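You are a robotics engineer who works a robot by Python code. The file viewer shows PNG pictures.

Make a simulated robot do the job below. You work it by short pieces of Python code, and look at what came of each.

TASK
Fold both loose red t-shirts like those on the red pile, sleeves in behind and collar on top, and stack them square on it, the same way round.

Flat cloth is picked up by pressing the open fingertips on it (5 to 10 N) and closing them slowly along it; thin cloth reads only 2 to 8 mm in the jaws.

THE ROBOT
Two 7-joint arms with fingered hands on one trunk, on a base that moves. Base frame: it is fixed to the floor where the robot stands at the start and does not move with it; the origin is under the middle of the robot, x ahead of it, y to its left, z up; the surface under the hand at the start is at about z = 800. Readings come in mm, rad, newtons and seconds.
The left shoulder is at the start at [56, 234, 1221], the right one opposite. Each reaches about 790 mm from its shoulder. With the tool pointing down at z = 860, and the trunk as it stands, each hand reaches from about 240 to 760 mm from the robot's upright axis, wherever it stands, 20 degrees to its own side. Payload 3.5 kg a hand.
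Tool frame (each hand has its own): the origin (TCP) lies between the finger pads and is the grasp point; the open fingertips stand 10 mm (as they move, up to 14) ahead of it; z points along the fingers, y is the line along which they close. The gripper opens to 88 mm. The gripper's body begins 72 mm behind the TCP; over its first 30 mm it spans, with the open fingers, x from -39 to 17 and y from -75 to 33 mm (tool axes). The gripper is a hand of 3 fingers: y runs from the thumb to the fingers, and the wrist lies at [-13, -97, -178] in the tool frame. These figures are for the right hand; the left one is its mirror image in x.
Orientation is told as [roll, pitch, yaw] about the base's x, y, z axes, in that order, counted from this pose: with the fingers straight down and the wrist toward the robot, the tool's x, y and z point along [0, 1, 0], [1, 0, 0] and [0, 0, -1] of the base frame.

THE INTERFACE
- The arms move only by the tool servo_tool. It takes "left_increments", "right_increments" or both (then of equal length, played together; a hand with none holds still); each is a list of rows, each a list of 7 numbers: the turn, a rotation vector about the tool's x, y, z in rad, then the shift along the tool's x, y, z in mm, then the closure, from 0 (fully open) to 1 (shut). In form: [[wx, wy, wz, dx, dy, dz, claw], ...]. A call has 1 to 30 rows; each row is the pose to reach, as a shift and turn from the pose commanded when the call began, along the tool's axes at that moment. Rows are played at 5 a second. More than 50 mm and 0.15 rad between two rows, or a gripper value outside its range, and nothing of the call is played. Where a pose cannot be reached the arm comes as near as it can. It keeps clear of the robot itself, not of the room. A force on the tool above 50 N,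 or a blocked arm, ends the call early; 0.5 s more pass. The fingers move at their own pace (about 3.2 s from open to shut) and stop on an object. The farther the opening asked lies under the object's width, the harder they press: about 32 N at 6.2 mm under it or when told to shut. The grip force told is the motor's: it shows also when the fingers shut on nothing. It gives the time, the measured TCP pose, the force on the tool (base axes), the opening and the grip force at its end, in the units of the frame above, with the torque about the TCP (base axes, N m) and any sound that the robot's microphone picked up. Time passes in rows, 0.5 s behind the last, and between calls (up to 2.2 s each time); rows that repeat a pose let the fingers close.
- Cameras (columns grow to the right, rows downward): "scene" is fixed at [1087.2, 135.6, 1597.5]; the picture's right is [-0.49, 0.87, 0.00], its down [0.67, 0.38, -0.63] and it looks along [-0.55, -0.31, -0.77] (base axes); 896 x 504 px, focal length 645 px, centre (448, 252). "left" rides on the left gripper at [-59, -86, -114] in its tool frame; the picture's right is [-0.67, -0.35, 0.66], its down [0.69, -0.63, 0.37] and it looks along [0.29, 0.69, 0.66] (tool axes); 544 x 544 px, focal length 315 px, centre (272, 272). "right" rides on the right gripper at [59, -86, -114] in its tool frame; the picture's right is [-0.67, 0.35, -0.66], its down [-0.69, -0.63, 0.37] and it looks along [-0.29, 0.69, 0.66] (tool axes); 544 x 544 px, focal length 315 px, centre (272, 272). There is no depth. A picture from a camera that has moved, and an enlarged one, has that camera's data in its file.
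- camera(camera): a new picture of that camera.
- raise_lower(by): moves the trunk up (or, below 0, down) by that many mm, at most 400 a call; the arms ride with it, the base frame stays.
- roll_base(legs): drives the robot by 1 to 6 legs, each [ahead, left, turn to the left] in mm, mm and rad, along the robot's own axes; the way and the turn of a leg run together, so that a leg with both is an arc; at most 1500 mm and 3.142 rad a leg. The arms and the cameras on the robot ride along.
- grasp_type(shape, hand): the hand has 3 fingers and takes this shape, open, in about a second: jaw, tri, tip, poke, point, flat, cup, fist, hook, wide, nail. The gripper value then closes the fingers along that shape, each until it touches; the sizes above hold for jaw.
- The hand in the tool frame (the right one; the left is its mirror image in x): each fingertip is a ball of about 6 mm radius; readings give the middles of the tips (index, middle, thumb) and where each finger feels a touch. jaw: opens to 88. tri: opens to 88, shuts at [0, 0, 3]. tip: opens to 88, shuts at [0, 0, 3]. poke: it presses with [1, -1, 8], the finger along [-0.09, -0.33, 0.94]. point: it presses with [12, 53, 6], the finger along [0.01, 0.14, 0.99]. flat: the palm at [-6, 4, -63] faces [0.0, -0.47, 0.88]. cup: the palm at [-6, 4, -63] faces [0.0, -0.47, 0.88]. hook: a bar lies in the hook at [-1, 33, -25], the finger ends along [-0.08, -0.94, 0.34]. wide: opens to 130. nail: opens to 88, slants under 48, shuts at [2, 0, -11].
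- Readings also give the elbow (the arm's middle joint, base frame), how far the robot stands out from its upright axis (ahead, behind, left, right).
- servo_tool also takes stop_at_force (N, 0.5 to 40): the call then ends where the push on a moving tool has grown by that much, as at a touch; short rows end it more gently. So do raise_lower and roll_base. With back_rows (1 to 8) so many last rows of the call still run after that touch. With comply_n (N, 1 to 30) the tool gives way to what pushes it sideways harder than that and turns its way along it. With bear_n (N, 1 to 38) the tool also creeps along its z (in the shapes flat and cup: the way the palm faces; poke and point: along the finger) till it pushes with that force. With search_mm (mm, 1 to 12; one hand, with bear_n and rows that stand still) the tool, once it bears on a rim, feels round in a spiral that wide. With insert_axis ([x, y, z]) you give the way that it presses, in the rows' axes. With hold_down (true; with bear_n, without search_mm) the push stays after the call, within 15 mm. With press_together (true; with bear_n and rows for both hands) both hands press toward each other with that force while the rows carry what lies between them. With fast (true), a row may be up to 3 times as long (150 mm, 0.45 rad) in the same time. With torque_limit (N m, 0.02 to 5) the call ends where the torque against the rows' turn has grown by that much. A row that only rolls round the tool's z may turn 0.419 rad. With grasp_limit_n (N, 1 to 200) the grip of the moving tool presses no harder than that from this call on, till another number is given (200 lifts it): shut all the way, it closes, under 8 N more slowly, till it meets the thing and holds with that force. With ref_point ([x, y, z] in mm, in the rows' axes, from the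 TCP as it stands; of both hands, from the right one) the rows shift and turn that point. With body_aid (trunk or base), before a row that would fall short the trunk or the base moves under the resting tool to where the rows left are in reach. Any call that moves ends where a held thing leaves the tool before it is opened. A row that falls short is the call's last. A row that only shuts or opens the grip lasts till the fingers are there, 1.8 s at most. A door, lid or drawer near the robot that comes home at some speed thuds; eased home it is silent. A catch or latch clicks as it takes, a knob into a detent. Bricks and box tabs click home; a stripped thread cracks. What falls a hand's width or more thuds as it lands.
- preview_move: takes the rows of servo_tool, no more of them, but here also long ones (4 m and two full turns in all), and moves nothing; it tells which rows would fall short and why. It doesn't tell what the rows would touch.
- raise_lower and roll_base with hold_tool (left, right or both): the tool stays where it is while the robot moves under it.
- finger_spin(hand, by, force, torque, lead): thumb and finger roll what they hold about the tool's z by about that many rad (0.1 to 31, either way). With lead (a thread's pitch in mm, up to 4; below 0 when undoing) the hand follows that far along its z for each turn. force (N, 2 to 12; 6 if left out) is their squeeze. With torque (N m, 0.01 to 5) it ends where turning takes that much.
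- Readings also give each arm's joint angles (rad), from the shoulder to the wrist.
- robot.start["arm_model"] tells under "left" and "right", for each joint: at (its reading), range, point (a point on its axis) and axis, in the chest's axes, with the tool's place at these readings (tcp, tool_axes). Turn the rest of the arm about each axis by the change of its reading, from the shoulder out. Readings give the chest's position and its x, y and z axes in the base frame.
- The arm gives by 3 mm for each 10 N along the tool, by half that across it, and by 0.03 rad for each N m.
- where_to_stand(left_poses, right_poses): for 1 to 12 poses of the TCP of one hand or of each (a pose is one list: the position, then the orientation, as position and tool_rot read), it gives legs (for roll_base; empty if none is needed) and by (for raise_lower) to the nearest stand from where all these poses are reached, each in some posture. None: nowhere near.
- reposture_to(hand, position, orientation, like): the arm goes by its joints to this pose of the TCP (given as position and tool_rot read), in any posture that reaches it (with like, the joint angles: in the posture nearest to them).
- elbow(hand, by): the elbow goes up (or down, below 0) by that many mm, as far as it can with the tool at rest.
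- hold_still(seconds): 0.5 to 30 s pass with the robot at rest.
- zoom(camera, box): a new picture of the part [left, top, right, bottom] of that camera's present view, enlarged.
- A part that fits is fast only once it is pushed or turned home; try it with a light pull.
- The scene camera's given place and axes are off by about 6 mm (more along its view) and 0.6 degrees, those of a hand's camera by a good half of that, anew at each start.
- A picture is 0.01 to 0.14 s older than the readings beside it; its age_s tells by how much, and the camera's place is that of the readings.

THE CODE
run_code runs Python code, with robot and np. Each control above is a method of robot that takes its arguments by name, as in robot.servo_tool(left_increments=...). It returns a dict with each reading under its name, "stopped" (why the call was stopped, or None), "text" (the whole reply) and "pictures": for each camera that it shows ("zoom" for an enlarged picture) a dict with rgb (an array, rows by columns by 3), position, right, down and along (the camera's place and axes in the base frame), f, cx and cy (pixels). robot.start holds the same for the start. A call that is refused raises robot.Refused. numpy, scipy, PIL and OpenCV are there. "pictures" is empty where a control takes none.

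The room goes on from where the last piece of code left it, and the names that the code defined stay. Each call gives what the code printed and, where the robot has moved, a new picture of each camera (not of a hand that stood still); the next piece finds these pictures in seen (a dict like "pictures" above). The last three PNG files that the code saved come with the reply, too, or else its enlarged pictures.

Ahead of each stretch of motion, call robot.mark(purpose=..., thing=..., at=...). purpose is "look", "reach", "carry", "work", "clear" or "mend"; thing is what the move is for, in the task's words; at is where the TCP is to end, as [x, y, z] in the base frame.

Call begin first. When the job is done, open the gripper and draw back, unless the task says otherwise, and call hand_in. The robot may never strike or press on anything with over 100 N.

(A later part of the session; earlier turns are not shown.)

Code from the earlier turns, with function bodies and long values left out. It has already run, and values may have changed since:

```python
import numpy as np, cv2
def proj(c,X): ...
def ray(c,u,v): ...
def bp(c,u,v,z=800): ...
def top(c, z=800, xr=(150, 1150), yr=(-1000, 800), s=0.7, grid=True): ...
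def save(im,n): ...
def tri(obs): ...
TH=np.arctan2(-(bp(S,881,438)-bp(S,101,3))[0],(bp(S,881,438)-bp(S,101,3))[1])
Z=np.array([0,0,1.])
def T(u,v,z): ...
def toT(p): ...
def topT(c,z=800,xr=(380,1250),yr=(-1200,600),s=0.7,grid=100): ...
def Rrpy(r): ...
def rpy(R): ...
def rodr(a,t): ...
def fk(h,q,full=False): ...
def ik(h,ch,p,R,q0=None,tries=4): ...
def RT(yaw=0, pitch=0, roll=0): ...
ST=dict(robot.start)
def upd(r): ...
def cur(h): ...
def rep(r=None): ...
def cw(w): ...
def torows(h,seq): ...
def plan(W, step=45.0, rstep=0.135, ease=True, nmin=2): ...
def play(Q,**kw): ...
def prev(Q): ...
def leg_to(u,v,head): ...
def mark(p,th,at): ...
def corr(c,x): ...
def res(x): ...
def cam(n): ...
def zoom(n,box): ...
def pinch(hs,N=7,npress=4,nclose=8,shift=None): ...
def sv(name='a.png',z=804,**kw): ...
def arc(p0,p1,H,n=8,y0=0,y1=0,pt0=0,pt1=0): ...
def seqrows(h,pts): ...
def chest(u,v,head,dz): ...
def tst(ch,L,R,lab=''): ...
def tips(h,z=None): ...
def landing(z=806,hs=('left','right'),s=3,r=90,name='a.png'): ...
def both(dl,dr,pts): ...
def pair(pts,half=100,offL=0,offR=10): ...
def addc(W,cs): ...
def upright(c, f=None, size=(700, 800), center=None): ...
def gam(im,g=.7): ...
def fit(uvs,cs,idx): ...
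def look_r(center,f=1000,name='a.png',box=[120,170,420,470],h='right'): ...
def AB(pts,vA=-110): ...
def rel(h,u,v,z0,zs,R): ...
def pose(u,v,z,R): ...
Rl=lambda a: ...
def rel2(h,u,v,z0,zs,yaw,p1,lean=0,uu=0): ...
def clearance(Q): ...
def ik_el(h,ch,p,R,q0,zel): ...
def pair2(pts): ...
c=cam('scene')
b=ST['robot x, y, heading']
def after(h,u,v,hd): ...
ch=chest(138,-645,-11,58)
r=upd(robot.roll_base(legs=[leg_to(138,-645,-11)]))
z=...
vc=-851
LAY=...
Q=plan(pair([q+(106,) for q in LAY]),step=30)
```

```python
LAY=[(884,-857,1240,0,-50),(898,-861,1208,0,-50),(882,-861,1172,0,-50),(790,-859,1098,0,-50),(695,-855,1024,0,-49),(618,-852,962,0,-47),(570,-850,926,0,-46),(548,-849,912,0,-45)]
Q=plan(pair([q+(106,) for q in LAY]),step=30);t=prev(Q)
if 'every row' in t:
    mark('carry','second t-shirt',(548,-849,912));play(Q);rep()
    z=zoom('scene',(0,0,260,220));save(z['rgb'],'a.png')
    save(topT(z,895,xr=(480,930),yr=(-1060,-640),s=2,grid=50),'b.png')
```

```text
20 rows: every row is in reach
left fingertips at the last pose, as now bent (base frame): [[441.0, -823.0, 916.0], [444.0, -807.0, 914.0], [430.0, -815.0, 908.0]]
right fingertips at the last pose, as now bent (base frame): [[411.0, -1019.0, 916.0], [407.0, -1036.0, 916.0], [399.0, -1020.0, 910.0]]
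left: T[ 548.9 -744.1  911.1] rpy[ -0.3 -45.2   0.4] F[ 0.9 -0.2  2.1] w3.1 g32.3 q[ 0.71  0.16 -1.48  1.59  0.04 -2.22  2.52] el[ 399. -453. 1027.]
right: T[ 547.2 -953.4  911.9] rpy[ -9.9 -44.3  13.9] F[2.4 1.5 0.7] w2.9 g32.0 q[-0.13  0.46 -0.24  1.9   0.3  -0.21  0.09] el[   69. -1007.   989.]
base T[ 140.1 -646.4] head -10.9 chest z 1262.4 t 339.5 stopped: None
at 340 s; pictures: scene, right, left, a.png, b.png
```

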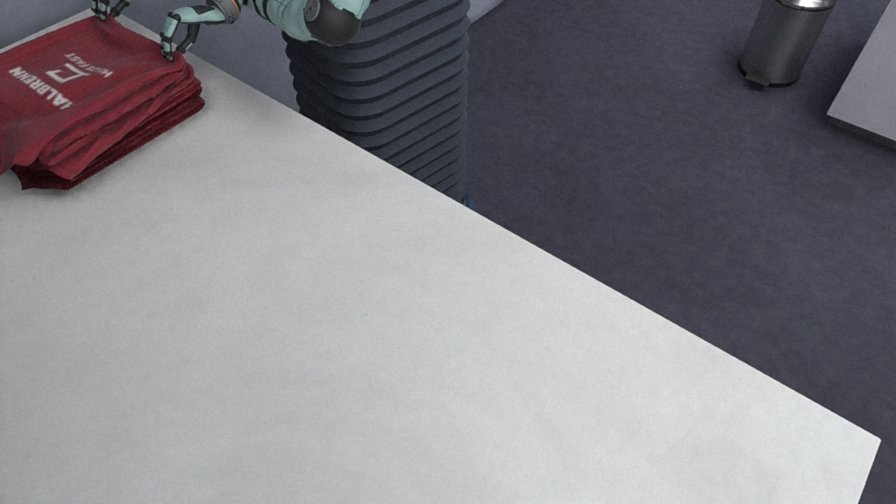

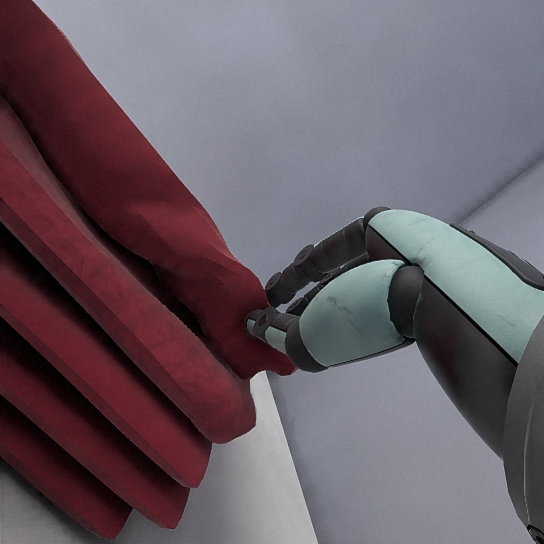

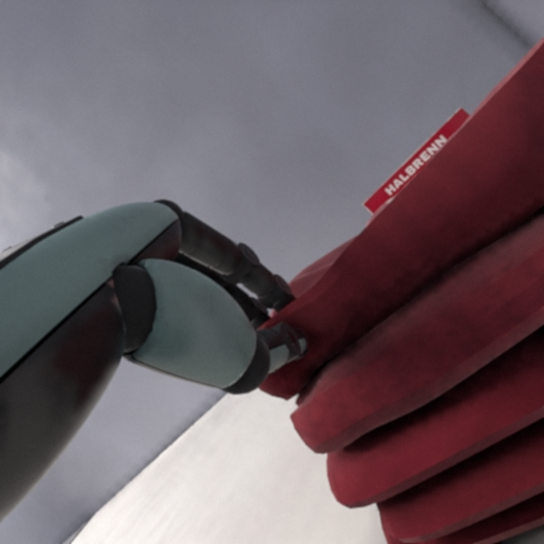

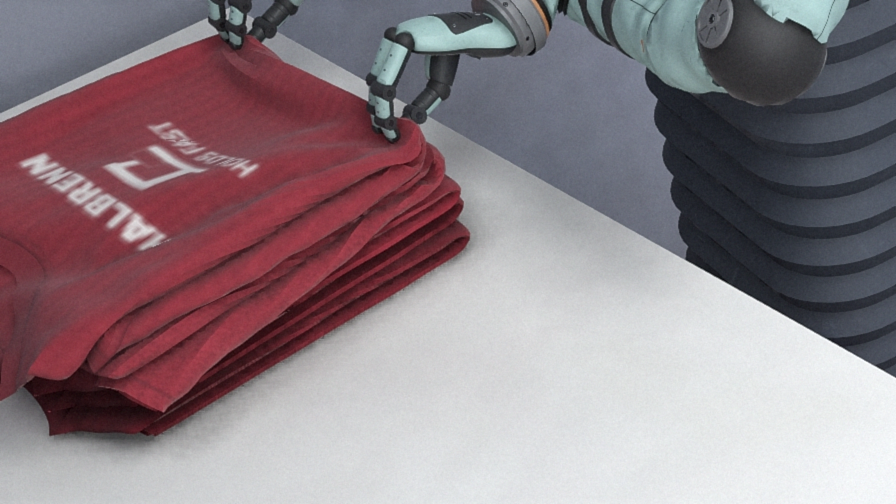

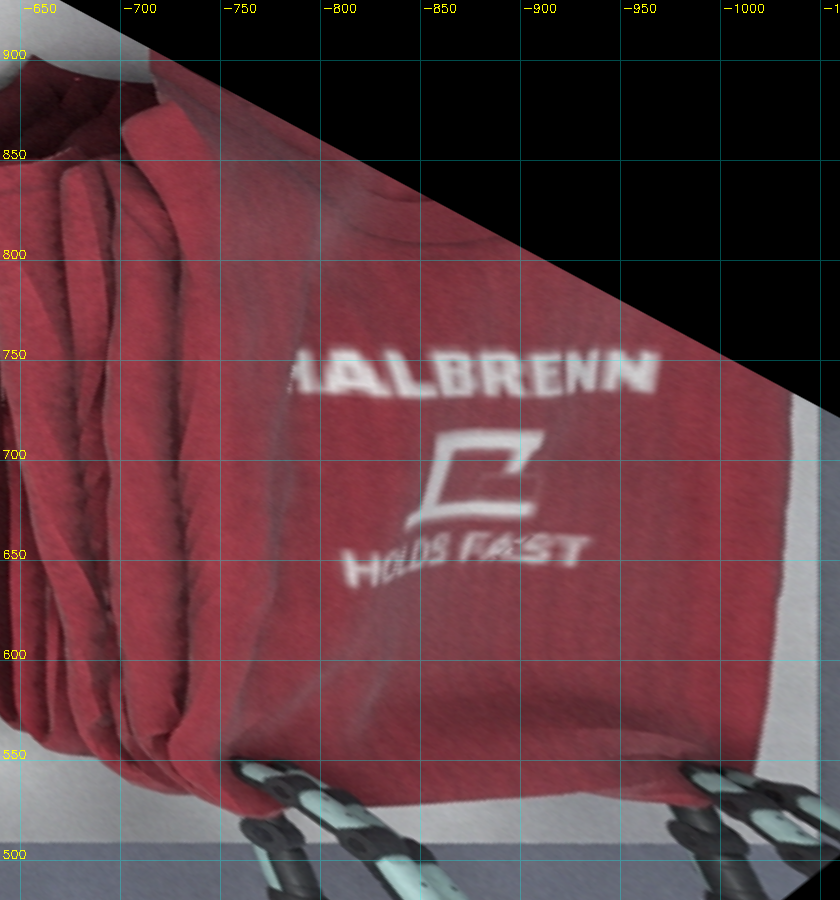

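```python
Q=plan(pair([(527,-847,906,0,-45,105)]),step=10);t=prev(Q)
if 'every row' in t:
    mark('carry','second t-shirt',(527,-847,906));play(Q);rep()
    z=zoom('scene',(0,0,260,220));save(z['rgb'],'a.png')
    save(topT(z,895,xr=(480,930),yr=(-1060,-640),s=2,grid=50),'b.png')
```

```text
4 rows: every row is in reach
left fingertips at the last pose, as now bent (base frame): [[419.0, -817.0, 910.0], [422.0, -801.0, 909.0], [409.0, -810.0, 902.0]]
right fingertips at the last pose, as now bent (base frame): [[391.0, -1015.0, 911.0], [387.0, -1031.0, 910.0], [379.0, -1015.0, 904.0]]
left: T[ 527.1 -742.1  905.5] rpy[  0.4 -44.9  -0.2] F[0.1 0.6 0.6] w2.2 g32.4 q[ 0.67  0.15 -1.51  1.61  0.04 -2.28  2.54] el[ 388. -452. 1019.]
right: T[ 526.9 -952.6  906.4] rpy[ -9.9 -44.3  13.8] F[1.4 1.  0.7] w2.9 g31.3 q[-0.19  0.47 -0.24  1.93  0.28 -0.17  0.08] el[   49. -1005.   993.]
base T[ 140.1 -646.4] head -10.9 chest z 1262.7 t 343.6 stopped: None
at 344 s; pictures: scene, right, left, a.png, b.png
```

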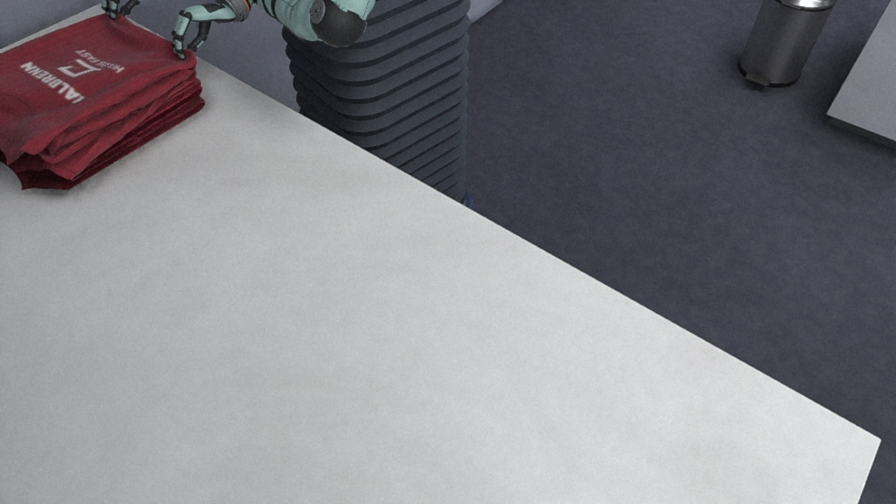

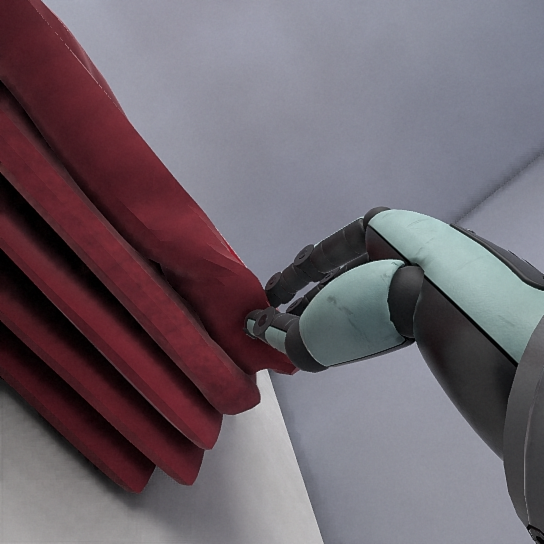

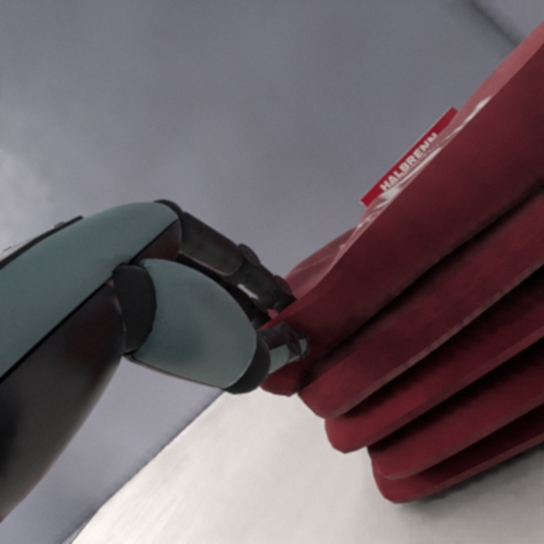

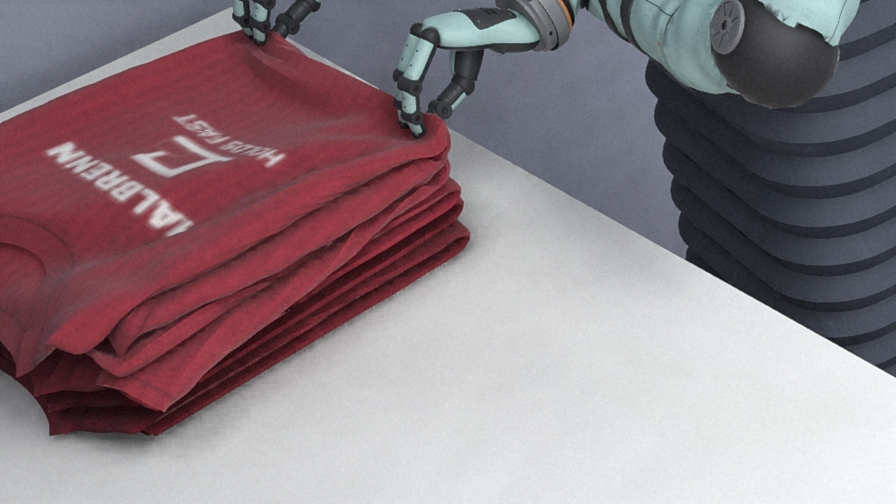

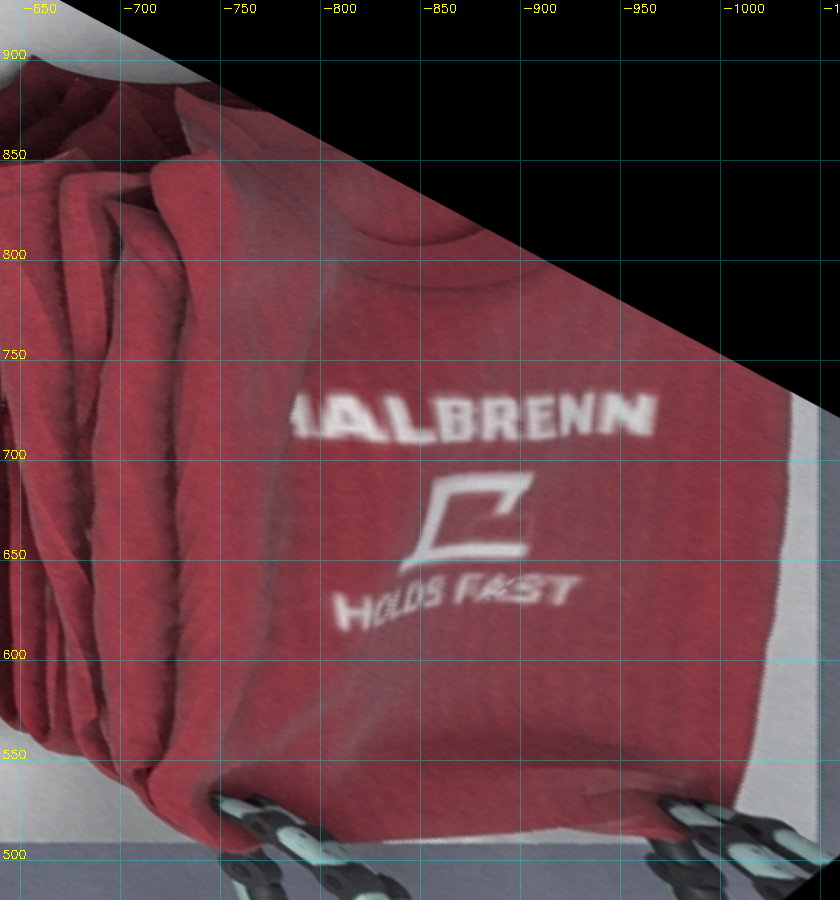

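```python
pts=[(527,906,10),(525,907,18),(521,908,26),(513,910,32),(500,913,36),(487,920,38),(482,945,40)]
Q={h:[] for h in ('left','right')}
for u,z_,w in pts:
    P=pair([(u,-847,z_,0,-45,105)])
    for h in Q: Q[h]+=seqrows(h,[(P[h][0][0],P[h][0][1],cw(w))])
t=prev(Q)
if 'every row' in t:
    mark('clear','second t-shirt',(482,-847,945));play(Q)
    W={'left':[((515,-715,1010),RT(0,-36),cw(44)),((590,-670,1050),RT(0,-22),cw(48))],'right':[((515,-975,1010),RT(6,-36),cw(44)),((590,-1010,1050),RT(0,-22),cw(48))]}
    Q=plan(W,step=40);t=prev(Q)
    if 'every row' in t:
        play(Q);rep()
    z=zoom('scene',(0,0,260,220));save(z['rgb'],'a.png')
```

```text
7 rows: every row is in reach
left fingertips at the last pose, as now bent (base frame): [[375.0, -810.0, 950.0], [377.0, -795.0, 948.0], [365.0, -803.0, 941.0]]
right fingertips at the last pose, as now bent (base frame): [[347.0, -1008.0, 950.0], [343.0, -1024.0, 949.0], [335.0, -1008.0, 943.0]]
6 rows: every row is in reach
left fingertips at the last pose, as now bent (base frame): [[510.0, -759.0, 1057.0], [512.0, -745.0, 1057.0], [462.0, -746.0, 1038.0]]
right fingertips at the last pose, as now bent (base frame): [[460.0, -1085.0, 1058.0], [458.0, -1099.0, 1057.0], [411.0, -1083.0, 1039.0]]
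left: T[ 590.3 -670.1 1049.9] rpy[ -0.1 -21.8   0. ] F[-0.7 -0.   0.5] w47.0 g0.0 q[ 0.69  0.32 -0.84  2.14  0.66 -2.41  2.01] el[ 422. -403. 1044.]
right: T[  589.8 -1010.1  1051.3] rpy[ -0.3 -22.2   0. ] F[0.8 0.7 0.9] w47.0 g0.1 q[ 0.3   0.72 -0.1   2.08  0.91 -1.33  0.73] el[  185. -1093.  1051.]
base T[ 140.1 -646.4] head -10.9 chest z 1262.6 t 349.3 stopped: None
at 349 s; pictures: scene, right, left, a.png
```

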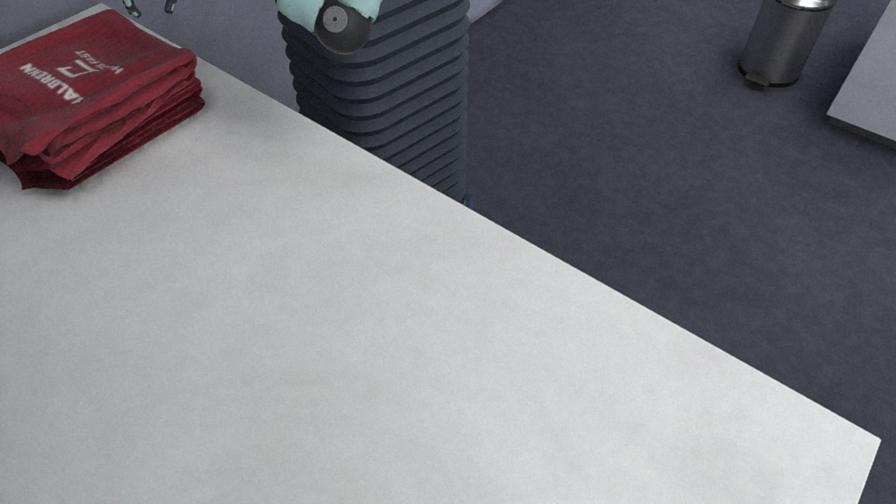

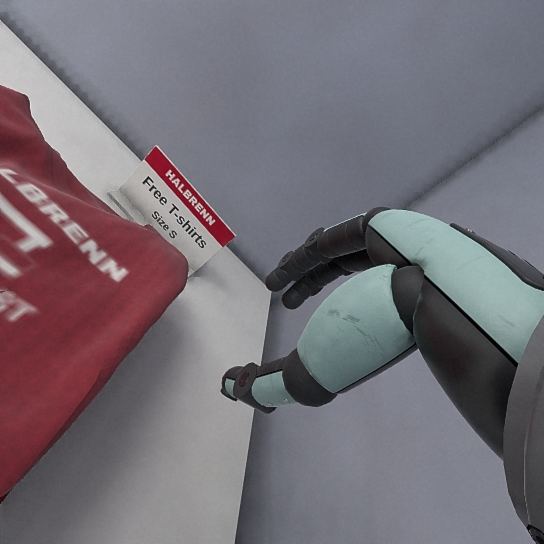

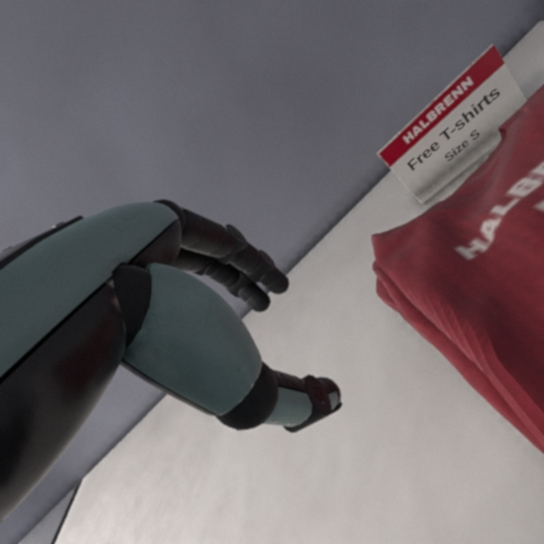

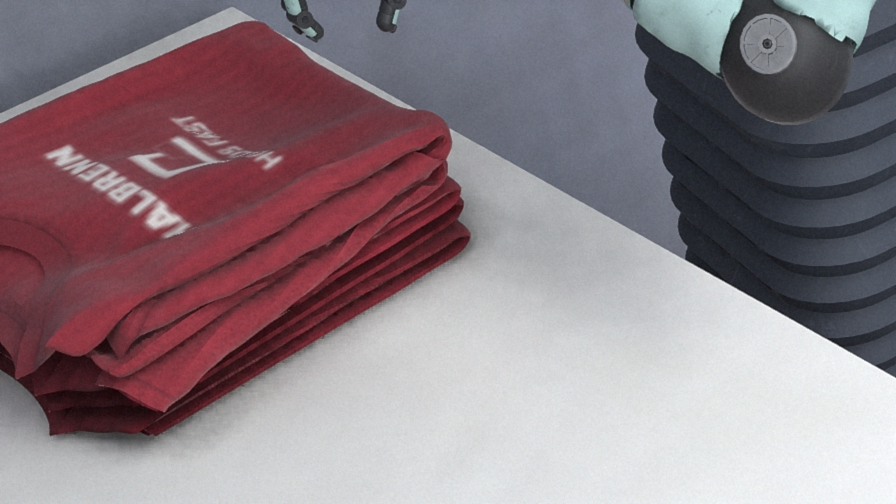

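```python
cL,cR=cam('left'),cam('right');cS=zoom('scene',(0,0,260,220))
zL=zoom('left',(330,130,544,460));zR=zoom('right',(0,60,270,520))
for zz,nm in ((875,'a.png'),(905,'b.png')):
    save(np.hstack([topT(c,zz,xr=(480,930),yr=(-1060,-640),s=1.3,grid=50) for c in (cL,cR,cS)]),nm)
save(np.hstack([cv2.resize(zL['rgb'],(700,700)),cv2.resize(zR['rgb'],(700,700))]),'c.png')
print(zL['rgb'].shape,zR['rgb'].shape)
```

```text
(544, 544, 3) (544, 544, 3)
at 349 s; pictures: a.png, b.png, c.png
```

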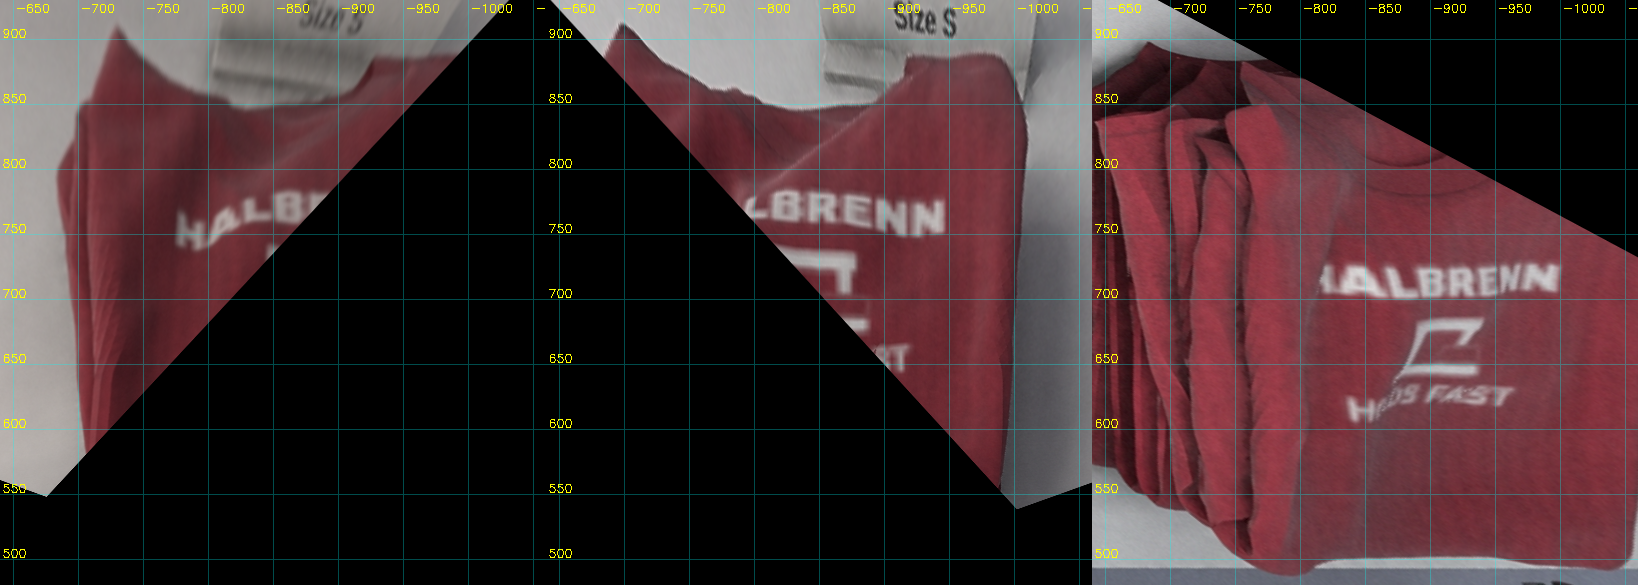

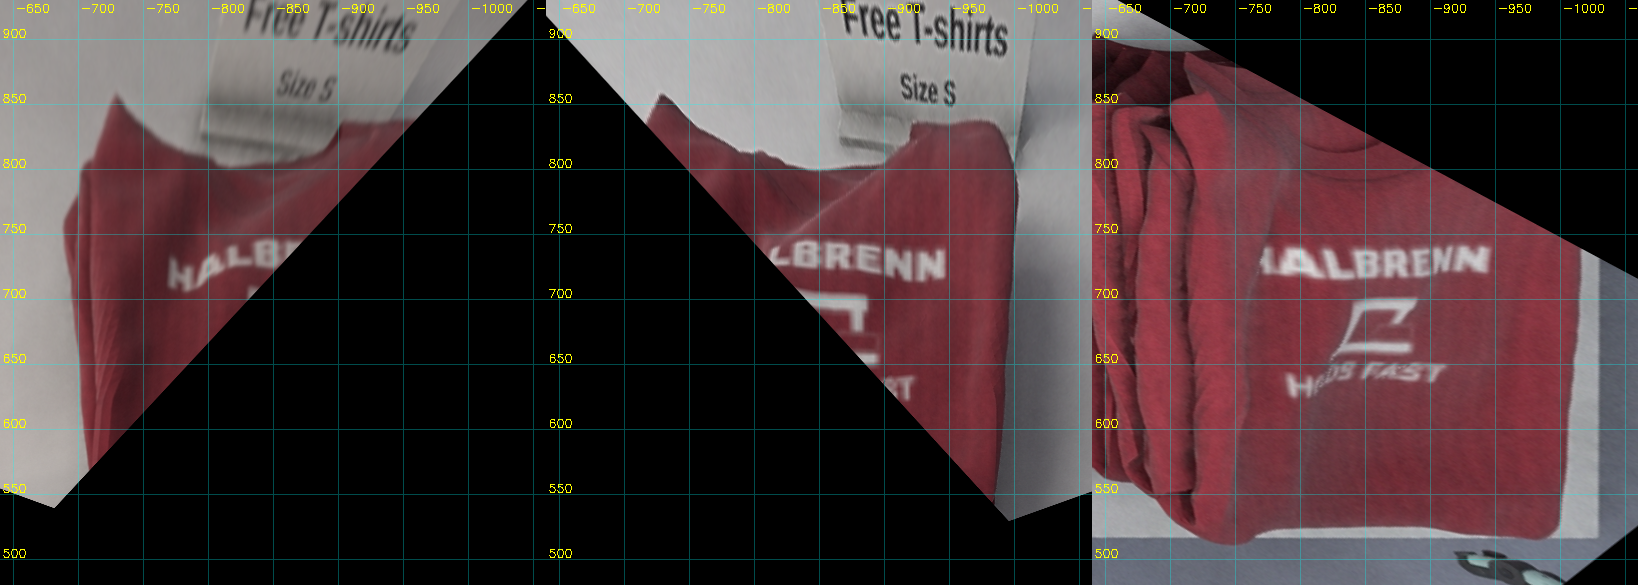

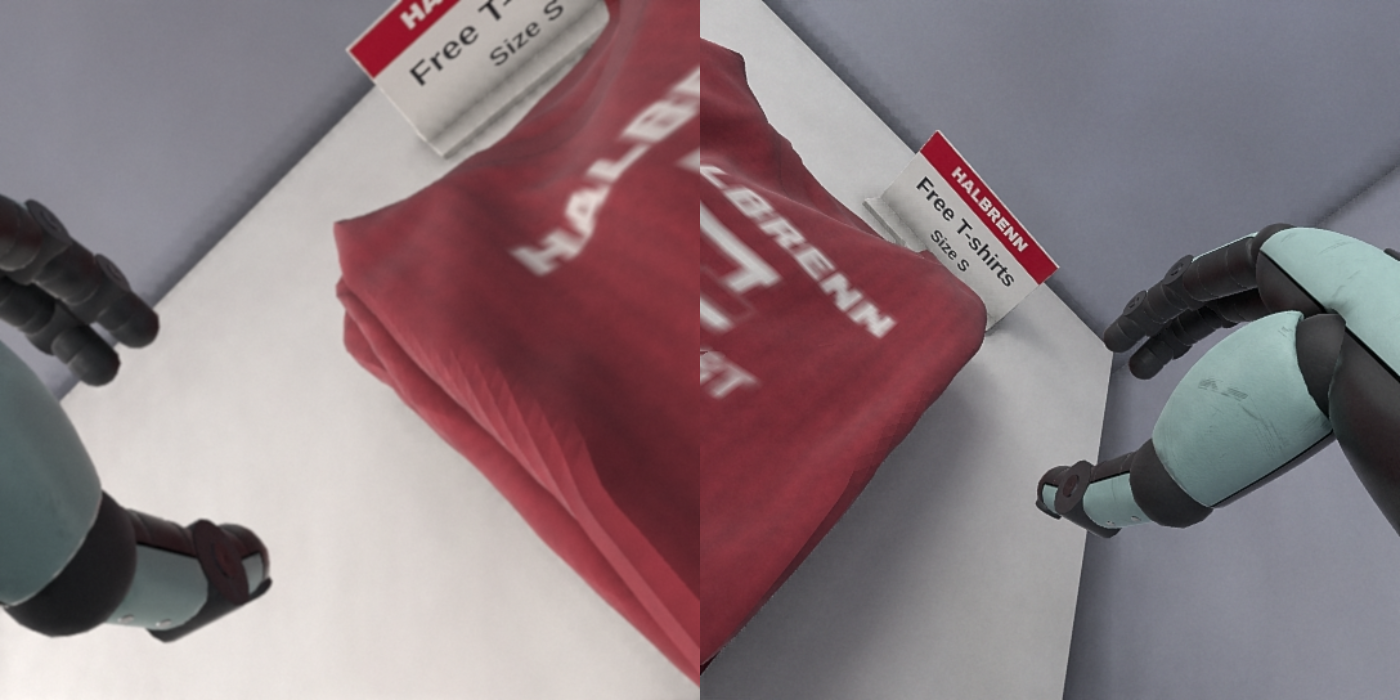

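```python
mark('reach','sides of the red pile',(768,-1045,900))
upd(robot.raise_lower(by=-60))
W={'left':[((700,-650,975),RT(0,-10),cw(75)),((768,-645,915),RT(0,-2),0.)],'right':[((700,-1040,975),RT(0,-10),cw(75)),((768,-1050,915),RT(0,-2),0.)]}
Q=plan(W,step=40);t=prev(Q)
if 'every row' in t:
    play(Q)
rep()
t=prev(plan({'left':[((768,-645,850),None,None),((768,-705,860),None,None)],'right':[((768,-1050,850),None,None),((768,-990,860),None,None)]}))
z=zoom('scene',(0,0,260,220));save(z['rgb'],'a.png')
```

```text
7 rows: every row is in reach
left fingertips at the last pose, as now bent (base frame): [[693.0, -761.0, 913.0], [695.0, -747.0, 913.0], [635.0, -747.0, 911.0]]
right fingertips at the last pose, as now bent (base frame): [[635.0, -1151.0, 913.0], [633.0, -1165.0, 913.0], [575.0, -1147.0, 911.0]]
left: T[ 768.5 -644.3  915. ] rpy[-0.1 -2.   0.1] F[-0.  -1.2  1.4] w86.4 g0.0 q[ 0.98  0.45 -0.72  1.38  0.85 -1.68  1.52] el[ 494. -400. 1052.]
right: T[  768.7 -1049.6   914.9] rpy[-0.  -2.1 -0.2] F[0.6 0.2 1.4] w83.5 g0.0 q[ 1.02  0.6  -0.45  0.89  1.13 -1.15  0.34] el[  375. -1044.  1084.]
base T[ 140.1 -646.4] head -10.9 chest z 1202.5 t 352.4 stopped: None
5 rows: every row is in reach
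left fingertips at the last pose, as now bent (base frame): [[702.0, -825.0, 859.0], [705.0, -810.0, 858.0], [605.0, -804.0, 857.0]]
right fingertips at the last pose, as now bent (base frame): [[663.0, -1094.0, 860.0], [659.0, -1109.0, 859.0], [563.0, -1085.0, 857.0]]
at 352 s; pictures: scene, right, left, a.png
```

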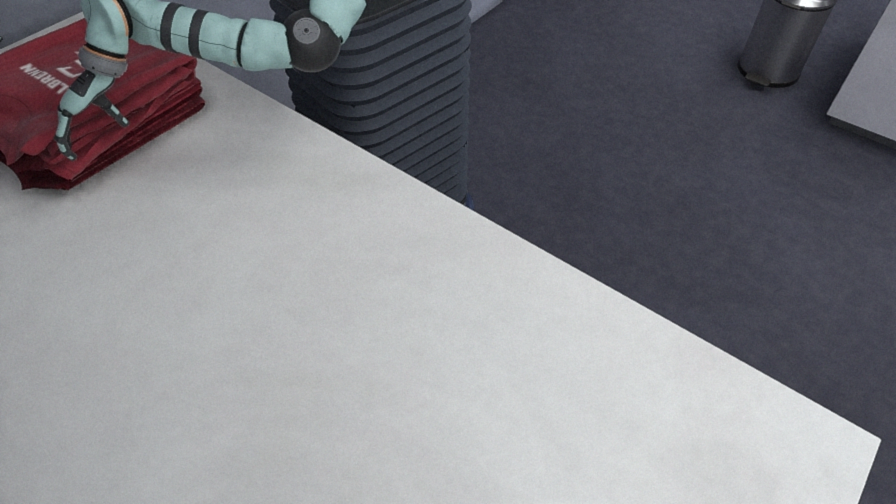

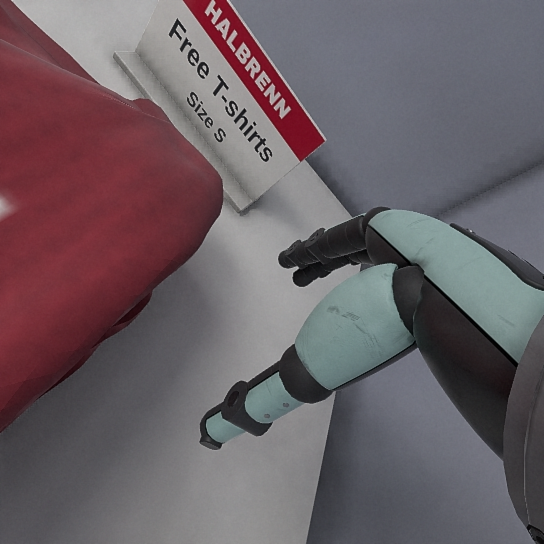

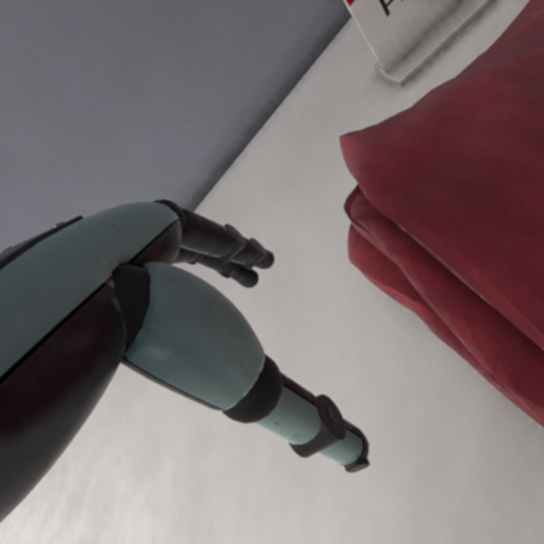

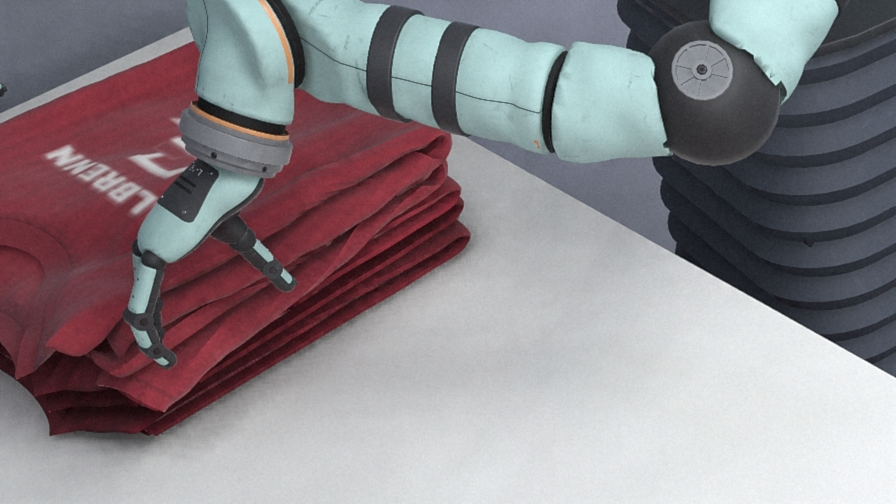

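```python
cL2,cR2=cam('left'),cam('right')
print(toT(cL2['position']).round(),toT(cR2['position']).round())
rows=[]
for zz in (860,890):
    rows.append(np.hstack([topT(cL2,zz,xr=(660,900),yr=(-800,-640),s=2.2,grid=20),topT(cR2,zz,xr=(660,900),yr=(-1060,-900),s=2.2,grid=20)]))
save(np.hstack(rows),'a.png')
print([toT(x).round() for x in tips('left')],[toT(x).round() for x in tips('right')])
X,e=tri([(cL2,351,262),(cS,163,411)]);print(toT(X).round(),e)
```

```text
[ 686. -700. 1022.] [ 675. -991. 1026.]
[array([ 817., -650.,  915.]), array([ 818., -636.,  914.]), array([ 718., -644.,  911.])] [array([  818., -1044.,   915.]), array([  818., -1059.,   913.]), array([  719., -1050.,   912.])]
[ 828. -679.  849.] [array([0.2, 0.9]), array([-0.8, -0.1])]
at 352 s; pictures: a.png
```

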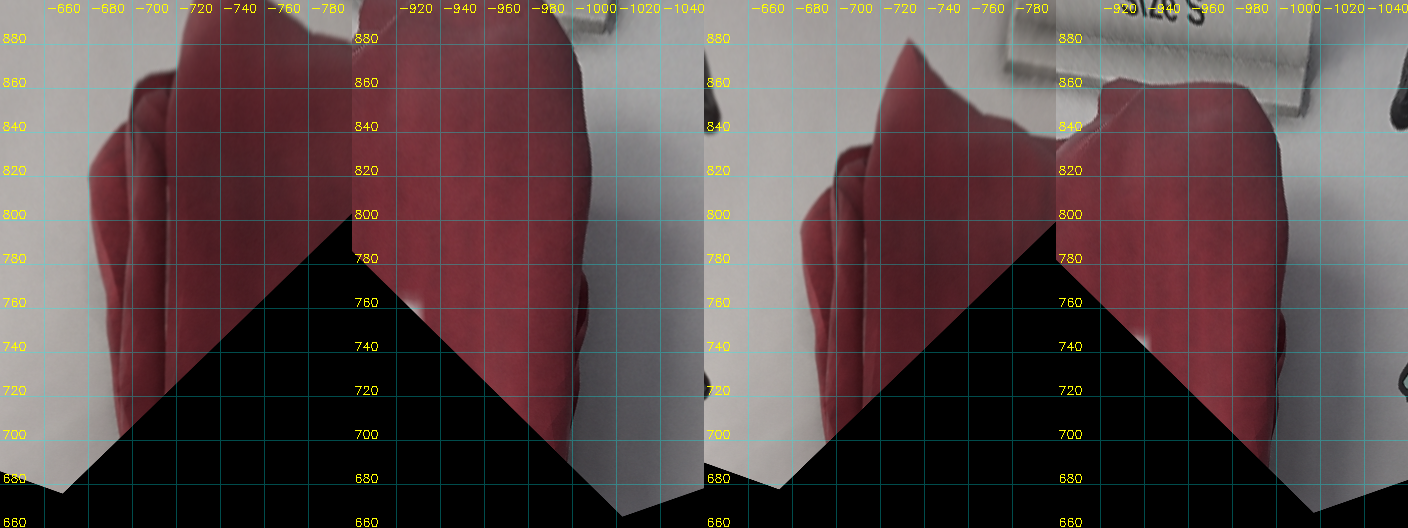

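```python
print([toT(x).round() for x in tips('left')])
mark('work','sides of the two folded t-shirts',(768,-704,847))
W={'left':[((768,-648,868),RT(0,-2),None),((768,-662,847),RT(0,-2),None)],'right':[((766,-1044,868),RT(0,-2),None),((766,-1030,850),RT(0,-2),None)]}
Q1=plan(W,step=30)
n=6
Q2={'left':seqrows('left',[((768,-662-42*(i+1)/n,847+2*(i+1)/n),RT(0,-2,4*(i+1)/n),0.) for i in range(n)]),
    'right':seqrows('right',[((766,-1030+37*(i+1)/n,850),RT(0,-2,-4*(i+1)/n),0.) for i in range(n)])}
# check lean direction: the wrist must move toward the pile
print(toT(RT(0,-2,4)@np.array([0,0,-100.])).round(1),toT(RT(0,-2,-4)@np.array([0,0,-100.])).round(1))
Q={h:Q1[h]+Q2[h] for h in Q1};t=prev(Q)
if 'every row' in t and toT(RT(0,-2,4)@np.array([0,0,-100.]))[1]<0:
    play(Q);rep()
    z=zoom('scene',(0,0,260,220));save(z['rgb'],'a.png')
```

```text
[array([ 817., -650.,  915.]), array([ 818., -636.,  914.]), array([ 718., -644.,  911.])]
[-3.5 -7.  99.7] [-3.5  7.  99.7]
10 rows: every row is in reach
left fingertips at the last pose, as now bent (base frame): [[702.0, -824.0, 848.0], [705.0, -809.0, 848.0], [606.0, -803.0, 846.0]]
right fingertips at the last pose, as now bent (base frame): [[660.0, -1097.0, 849.0], [657.0, -1111.0, 849.0], [560.0, -1088.0, 847.0]]
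left: T[ 768.7 -700.3  846.8] rpy[ 4.3 -1.8  0.4] F[ 0.2 12.8  0.7] w87.4 g0.1 q[ 1.05  0.22 -0.83  1.01  0.65 -1.5   1.51] el[ 487. -475. 1047.]
right: T[ 765.9 -996.5  849.8] rpy[-4.2 -1.9 -0.4] F[ 0.3 -9.8  1.6] w81.4 g0.1 q[ 0.96  0.48 -0.54  0.9   0.88 -1.05  0.48] el[  374. -1014.  1052.]
base T[ 140.1 -646.4] head -10.9 chest z 1202.5 t 354.9 stopped: None
at 355 s; pictures: scene, right, left, a.png
```

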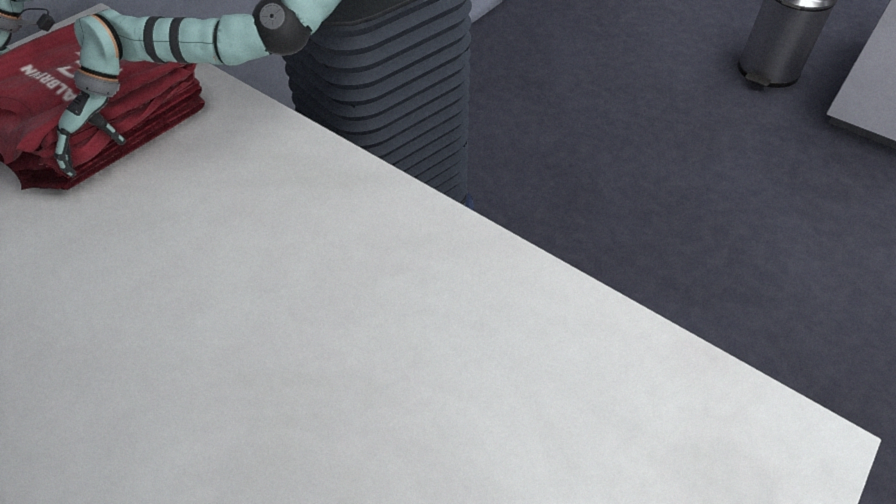

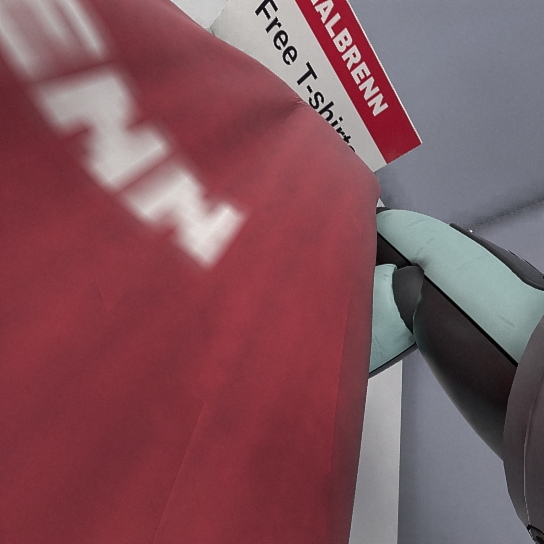

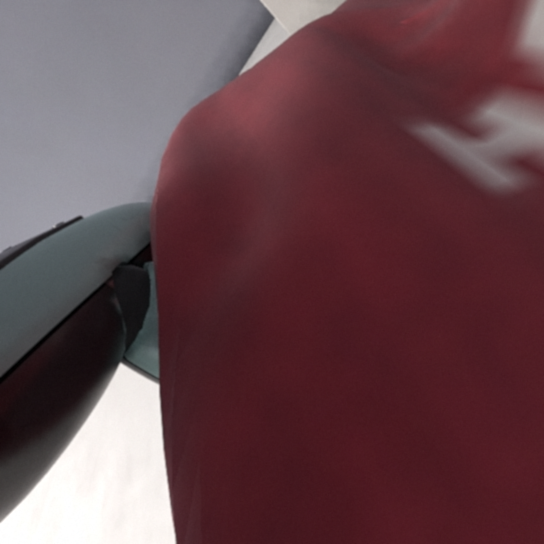

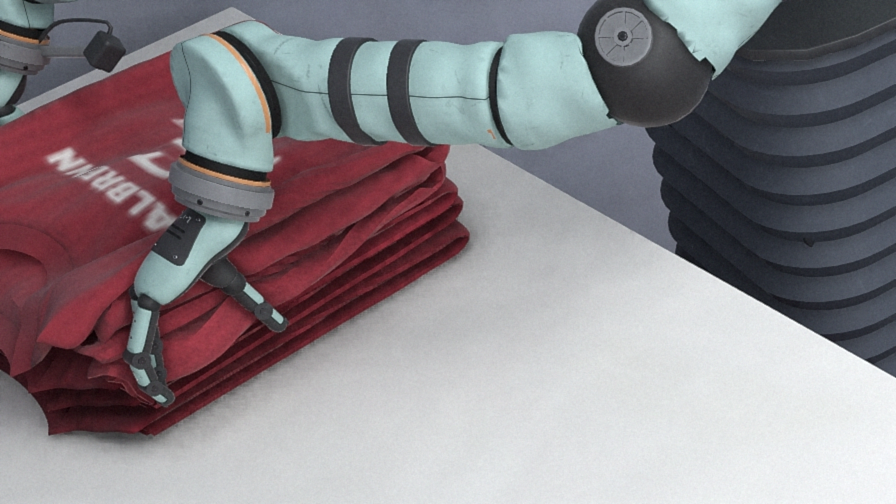

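```python
mark('clear','red pile',(768,-1050,915))
W={'left':[((768,-680,847),RT(0,-2,2),None),((768,-652,862),RT(0,-2),None),((768,-645,915),RT(0,-2),None)],'right':[((766,-1016,850),RT(0,-2,-2),None),((767,-1043,864),RT(0,-2),None),((768,-1050,915),RT(0,-2),None)]}
Q=plan(W,step=22);play(Q);rep()
cL3,cR3=cam('left'),cam('right')
rows=[]
for zz in (860,890):
    rows.append(np.hstack([topT(cL3,zz,xr=(660,900),yr=(-800,-640),s=2.2,grid=20),topT(cR3,zz,xr=(660,900),yr=(-1060,-900),s=2.2,grid=20)]))
save(np.hstack(rows),'b.png')
z=zoom('scene',(0,0,260,220));save(z['rgb'],'a.png')
```

```text
left: T[ 767.  -648.8  916.6] rpy[-0.4 -2.3 -0.4] F[-0.3 -0.2 -0.1] w86.9 g0.0 q[ 0.98  0.44 -0.71  1.39  0.84 -1.68  1.51] el[ 492. -403. 1049.]
right: T[  768.7 -1046.6   914.4] rpy[ 0.2 -2.   0.7] F[ 1.4 -0.8  1.2] w81.6 g0.1 q[ 1.02  0.59 -0.44  0.89  1.14 -1.16  0.32] el[  375. -1042.  1083.]
base T[ 140.1 -646.4] head -10.9 chest z 1202.6 t 357.8 stopped: None
at 359 s; pictures: scene, right, left, b.png, a.png
```

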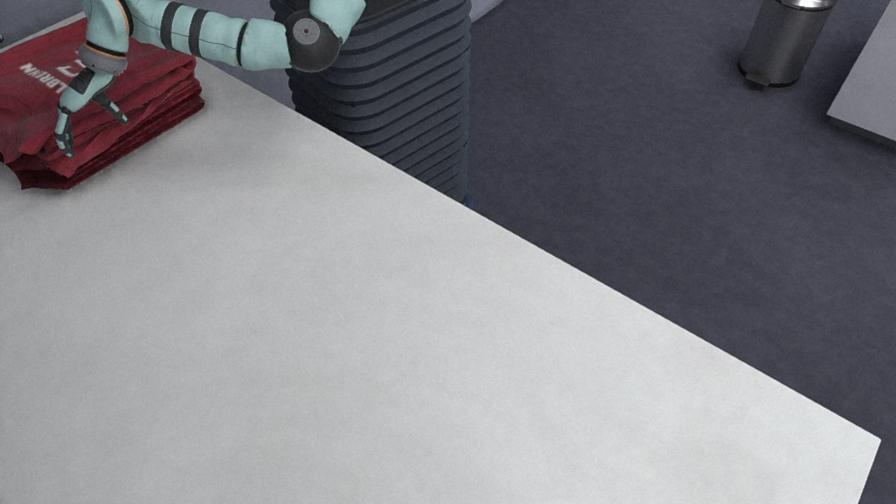

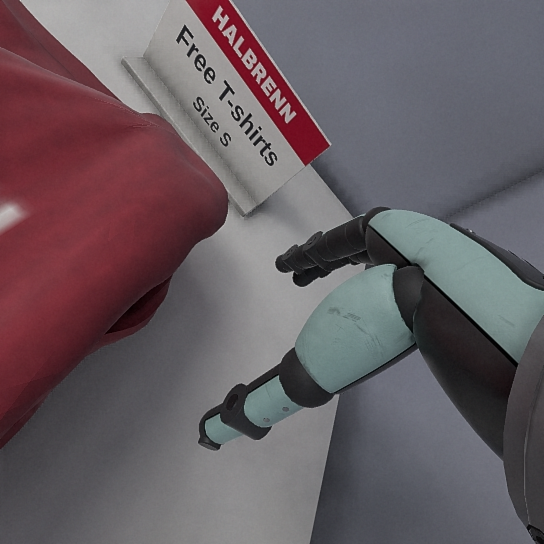

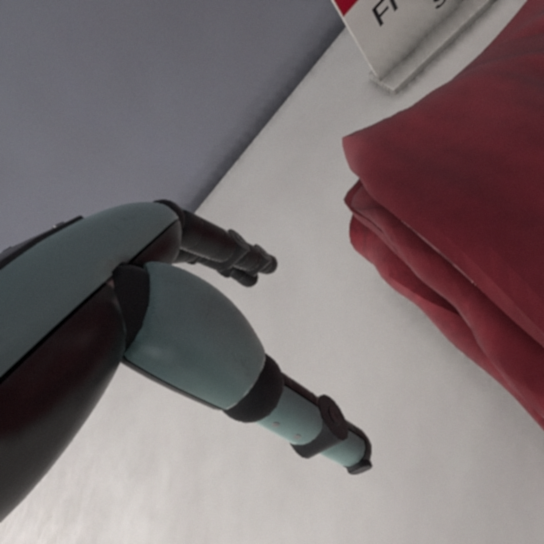

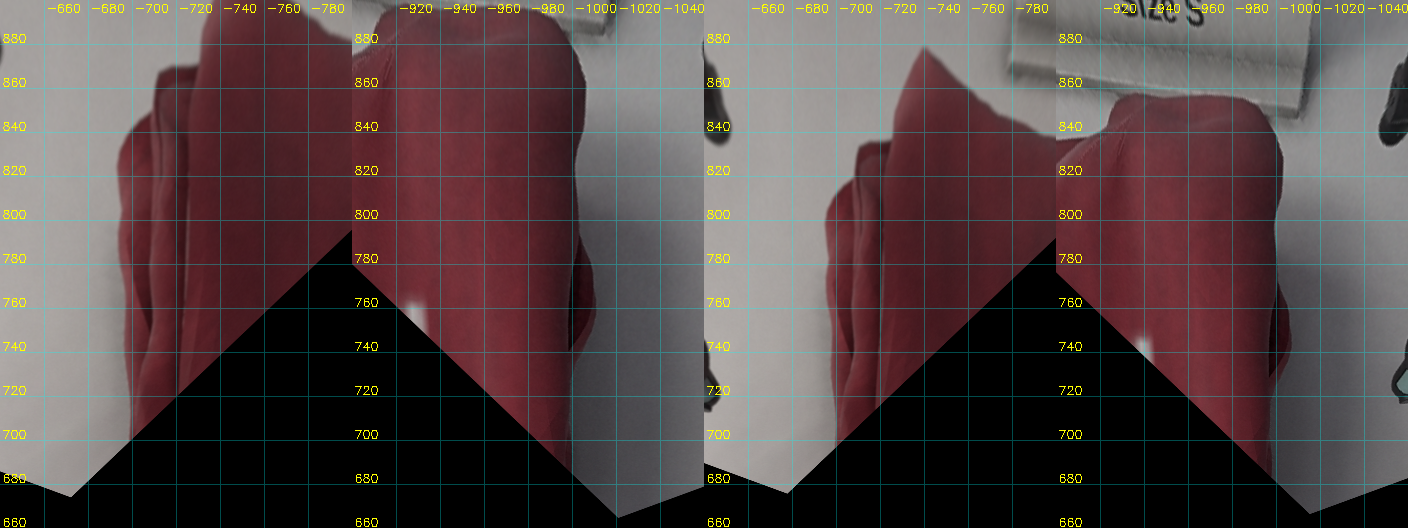

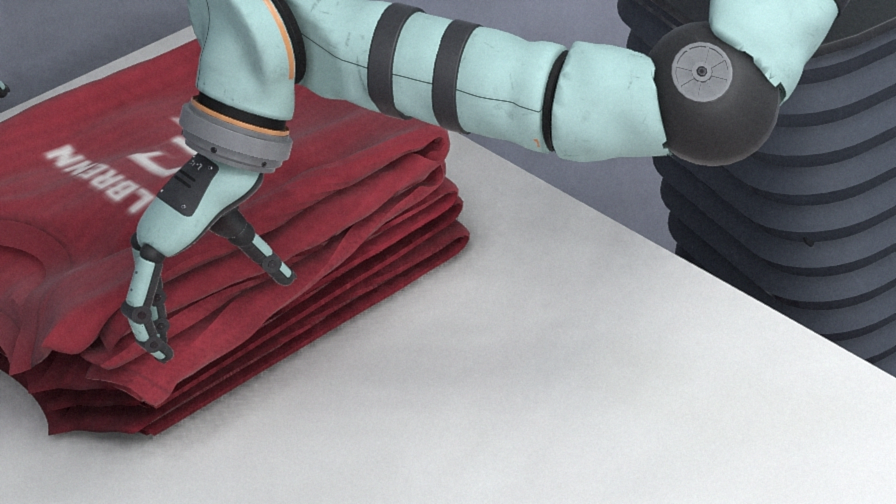

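```python
z=zoom('right',(40,200,240,400));save(z['rgb'],'a.png')
im=z['rgb'].astype(float);save(np.clip((im/255)**.6*290,0,255).astype(np.uint8),'b.png')
z=zoom('right',(0,0,260,260));save(z['rgb'],'c.png')
```

```text
at 361 s; pictures: a.png, b.png, c.png
```

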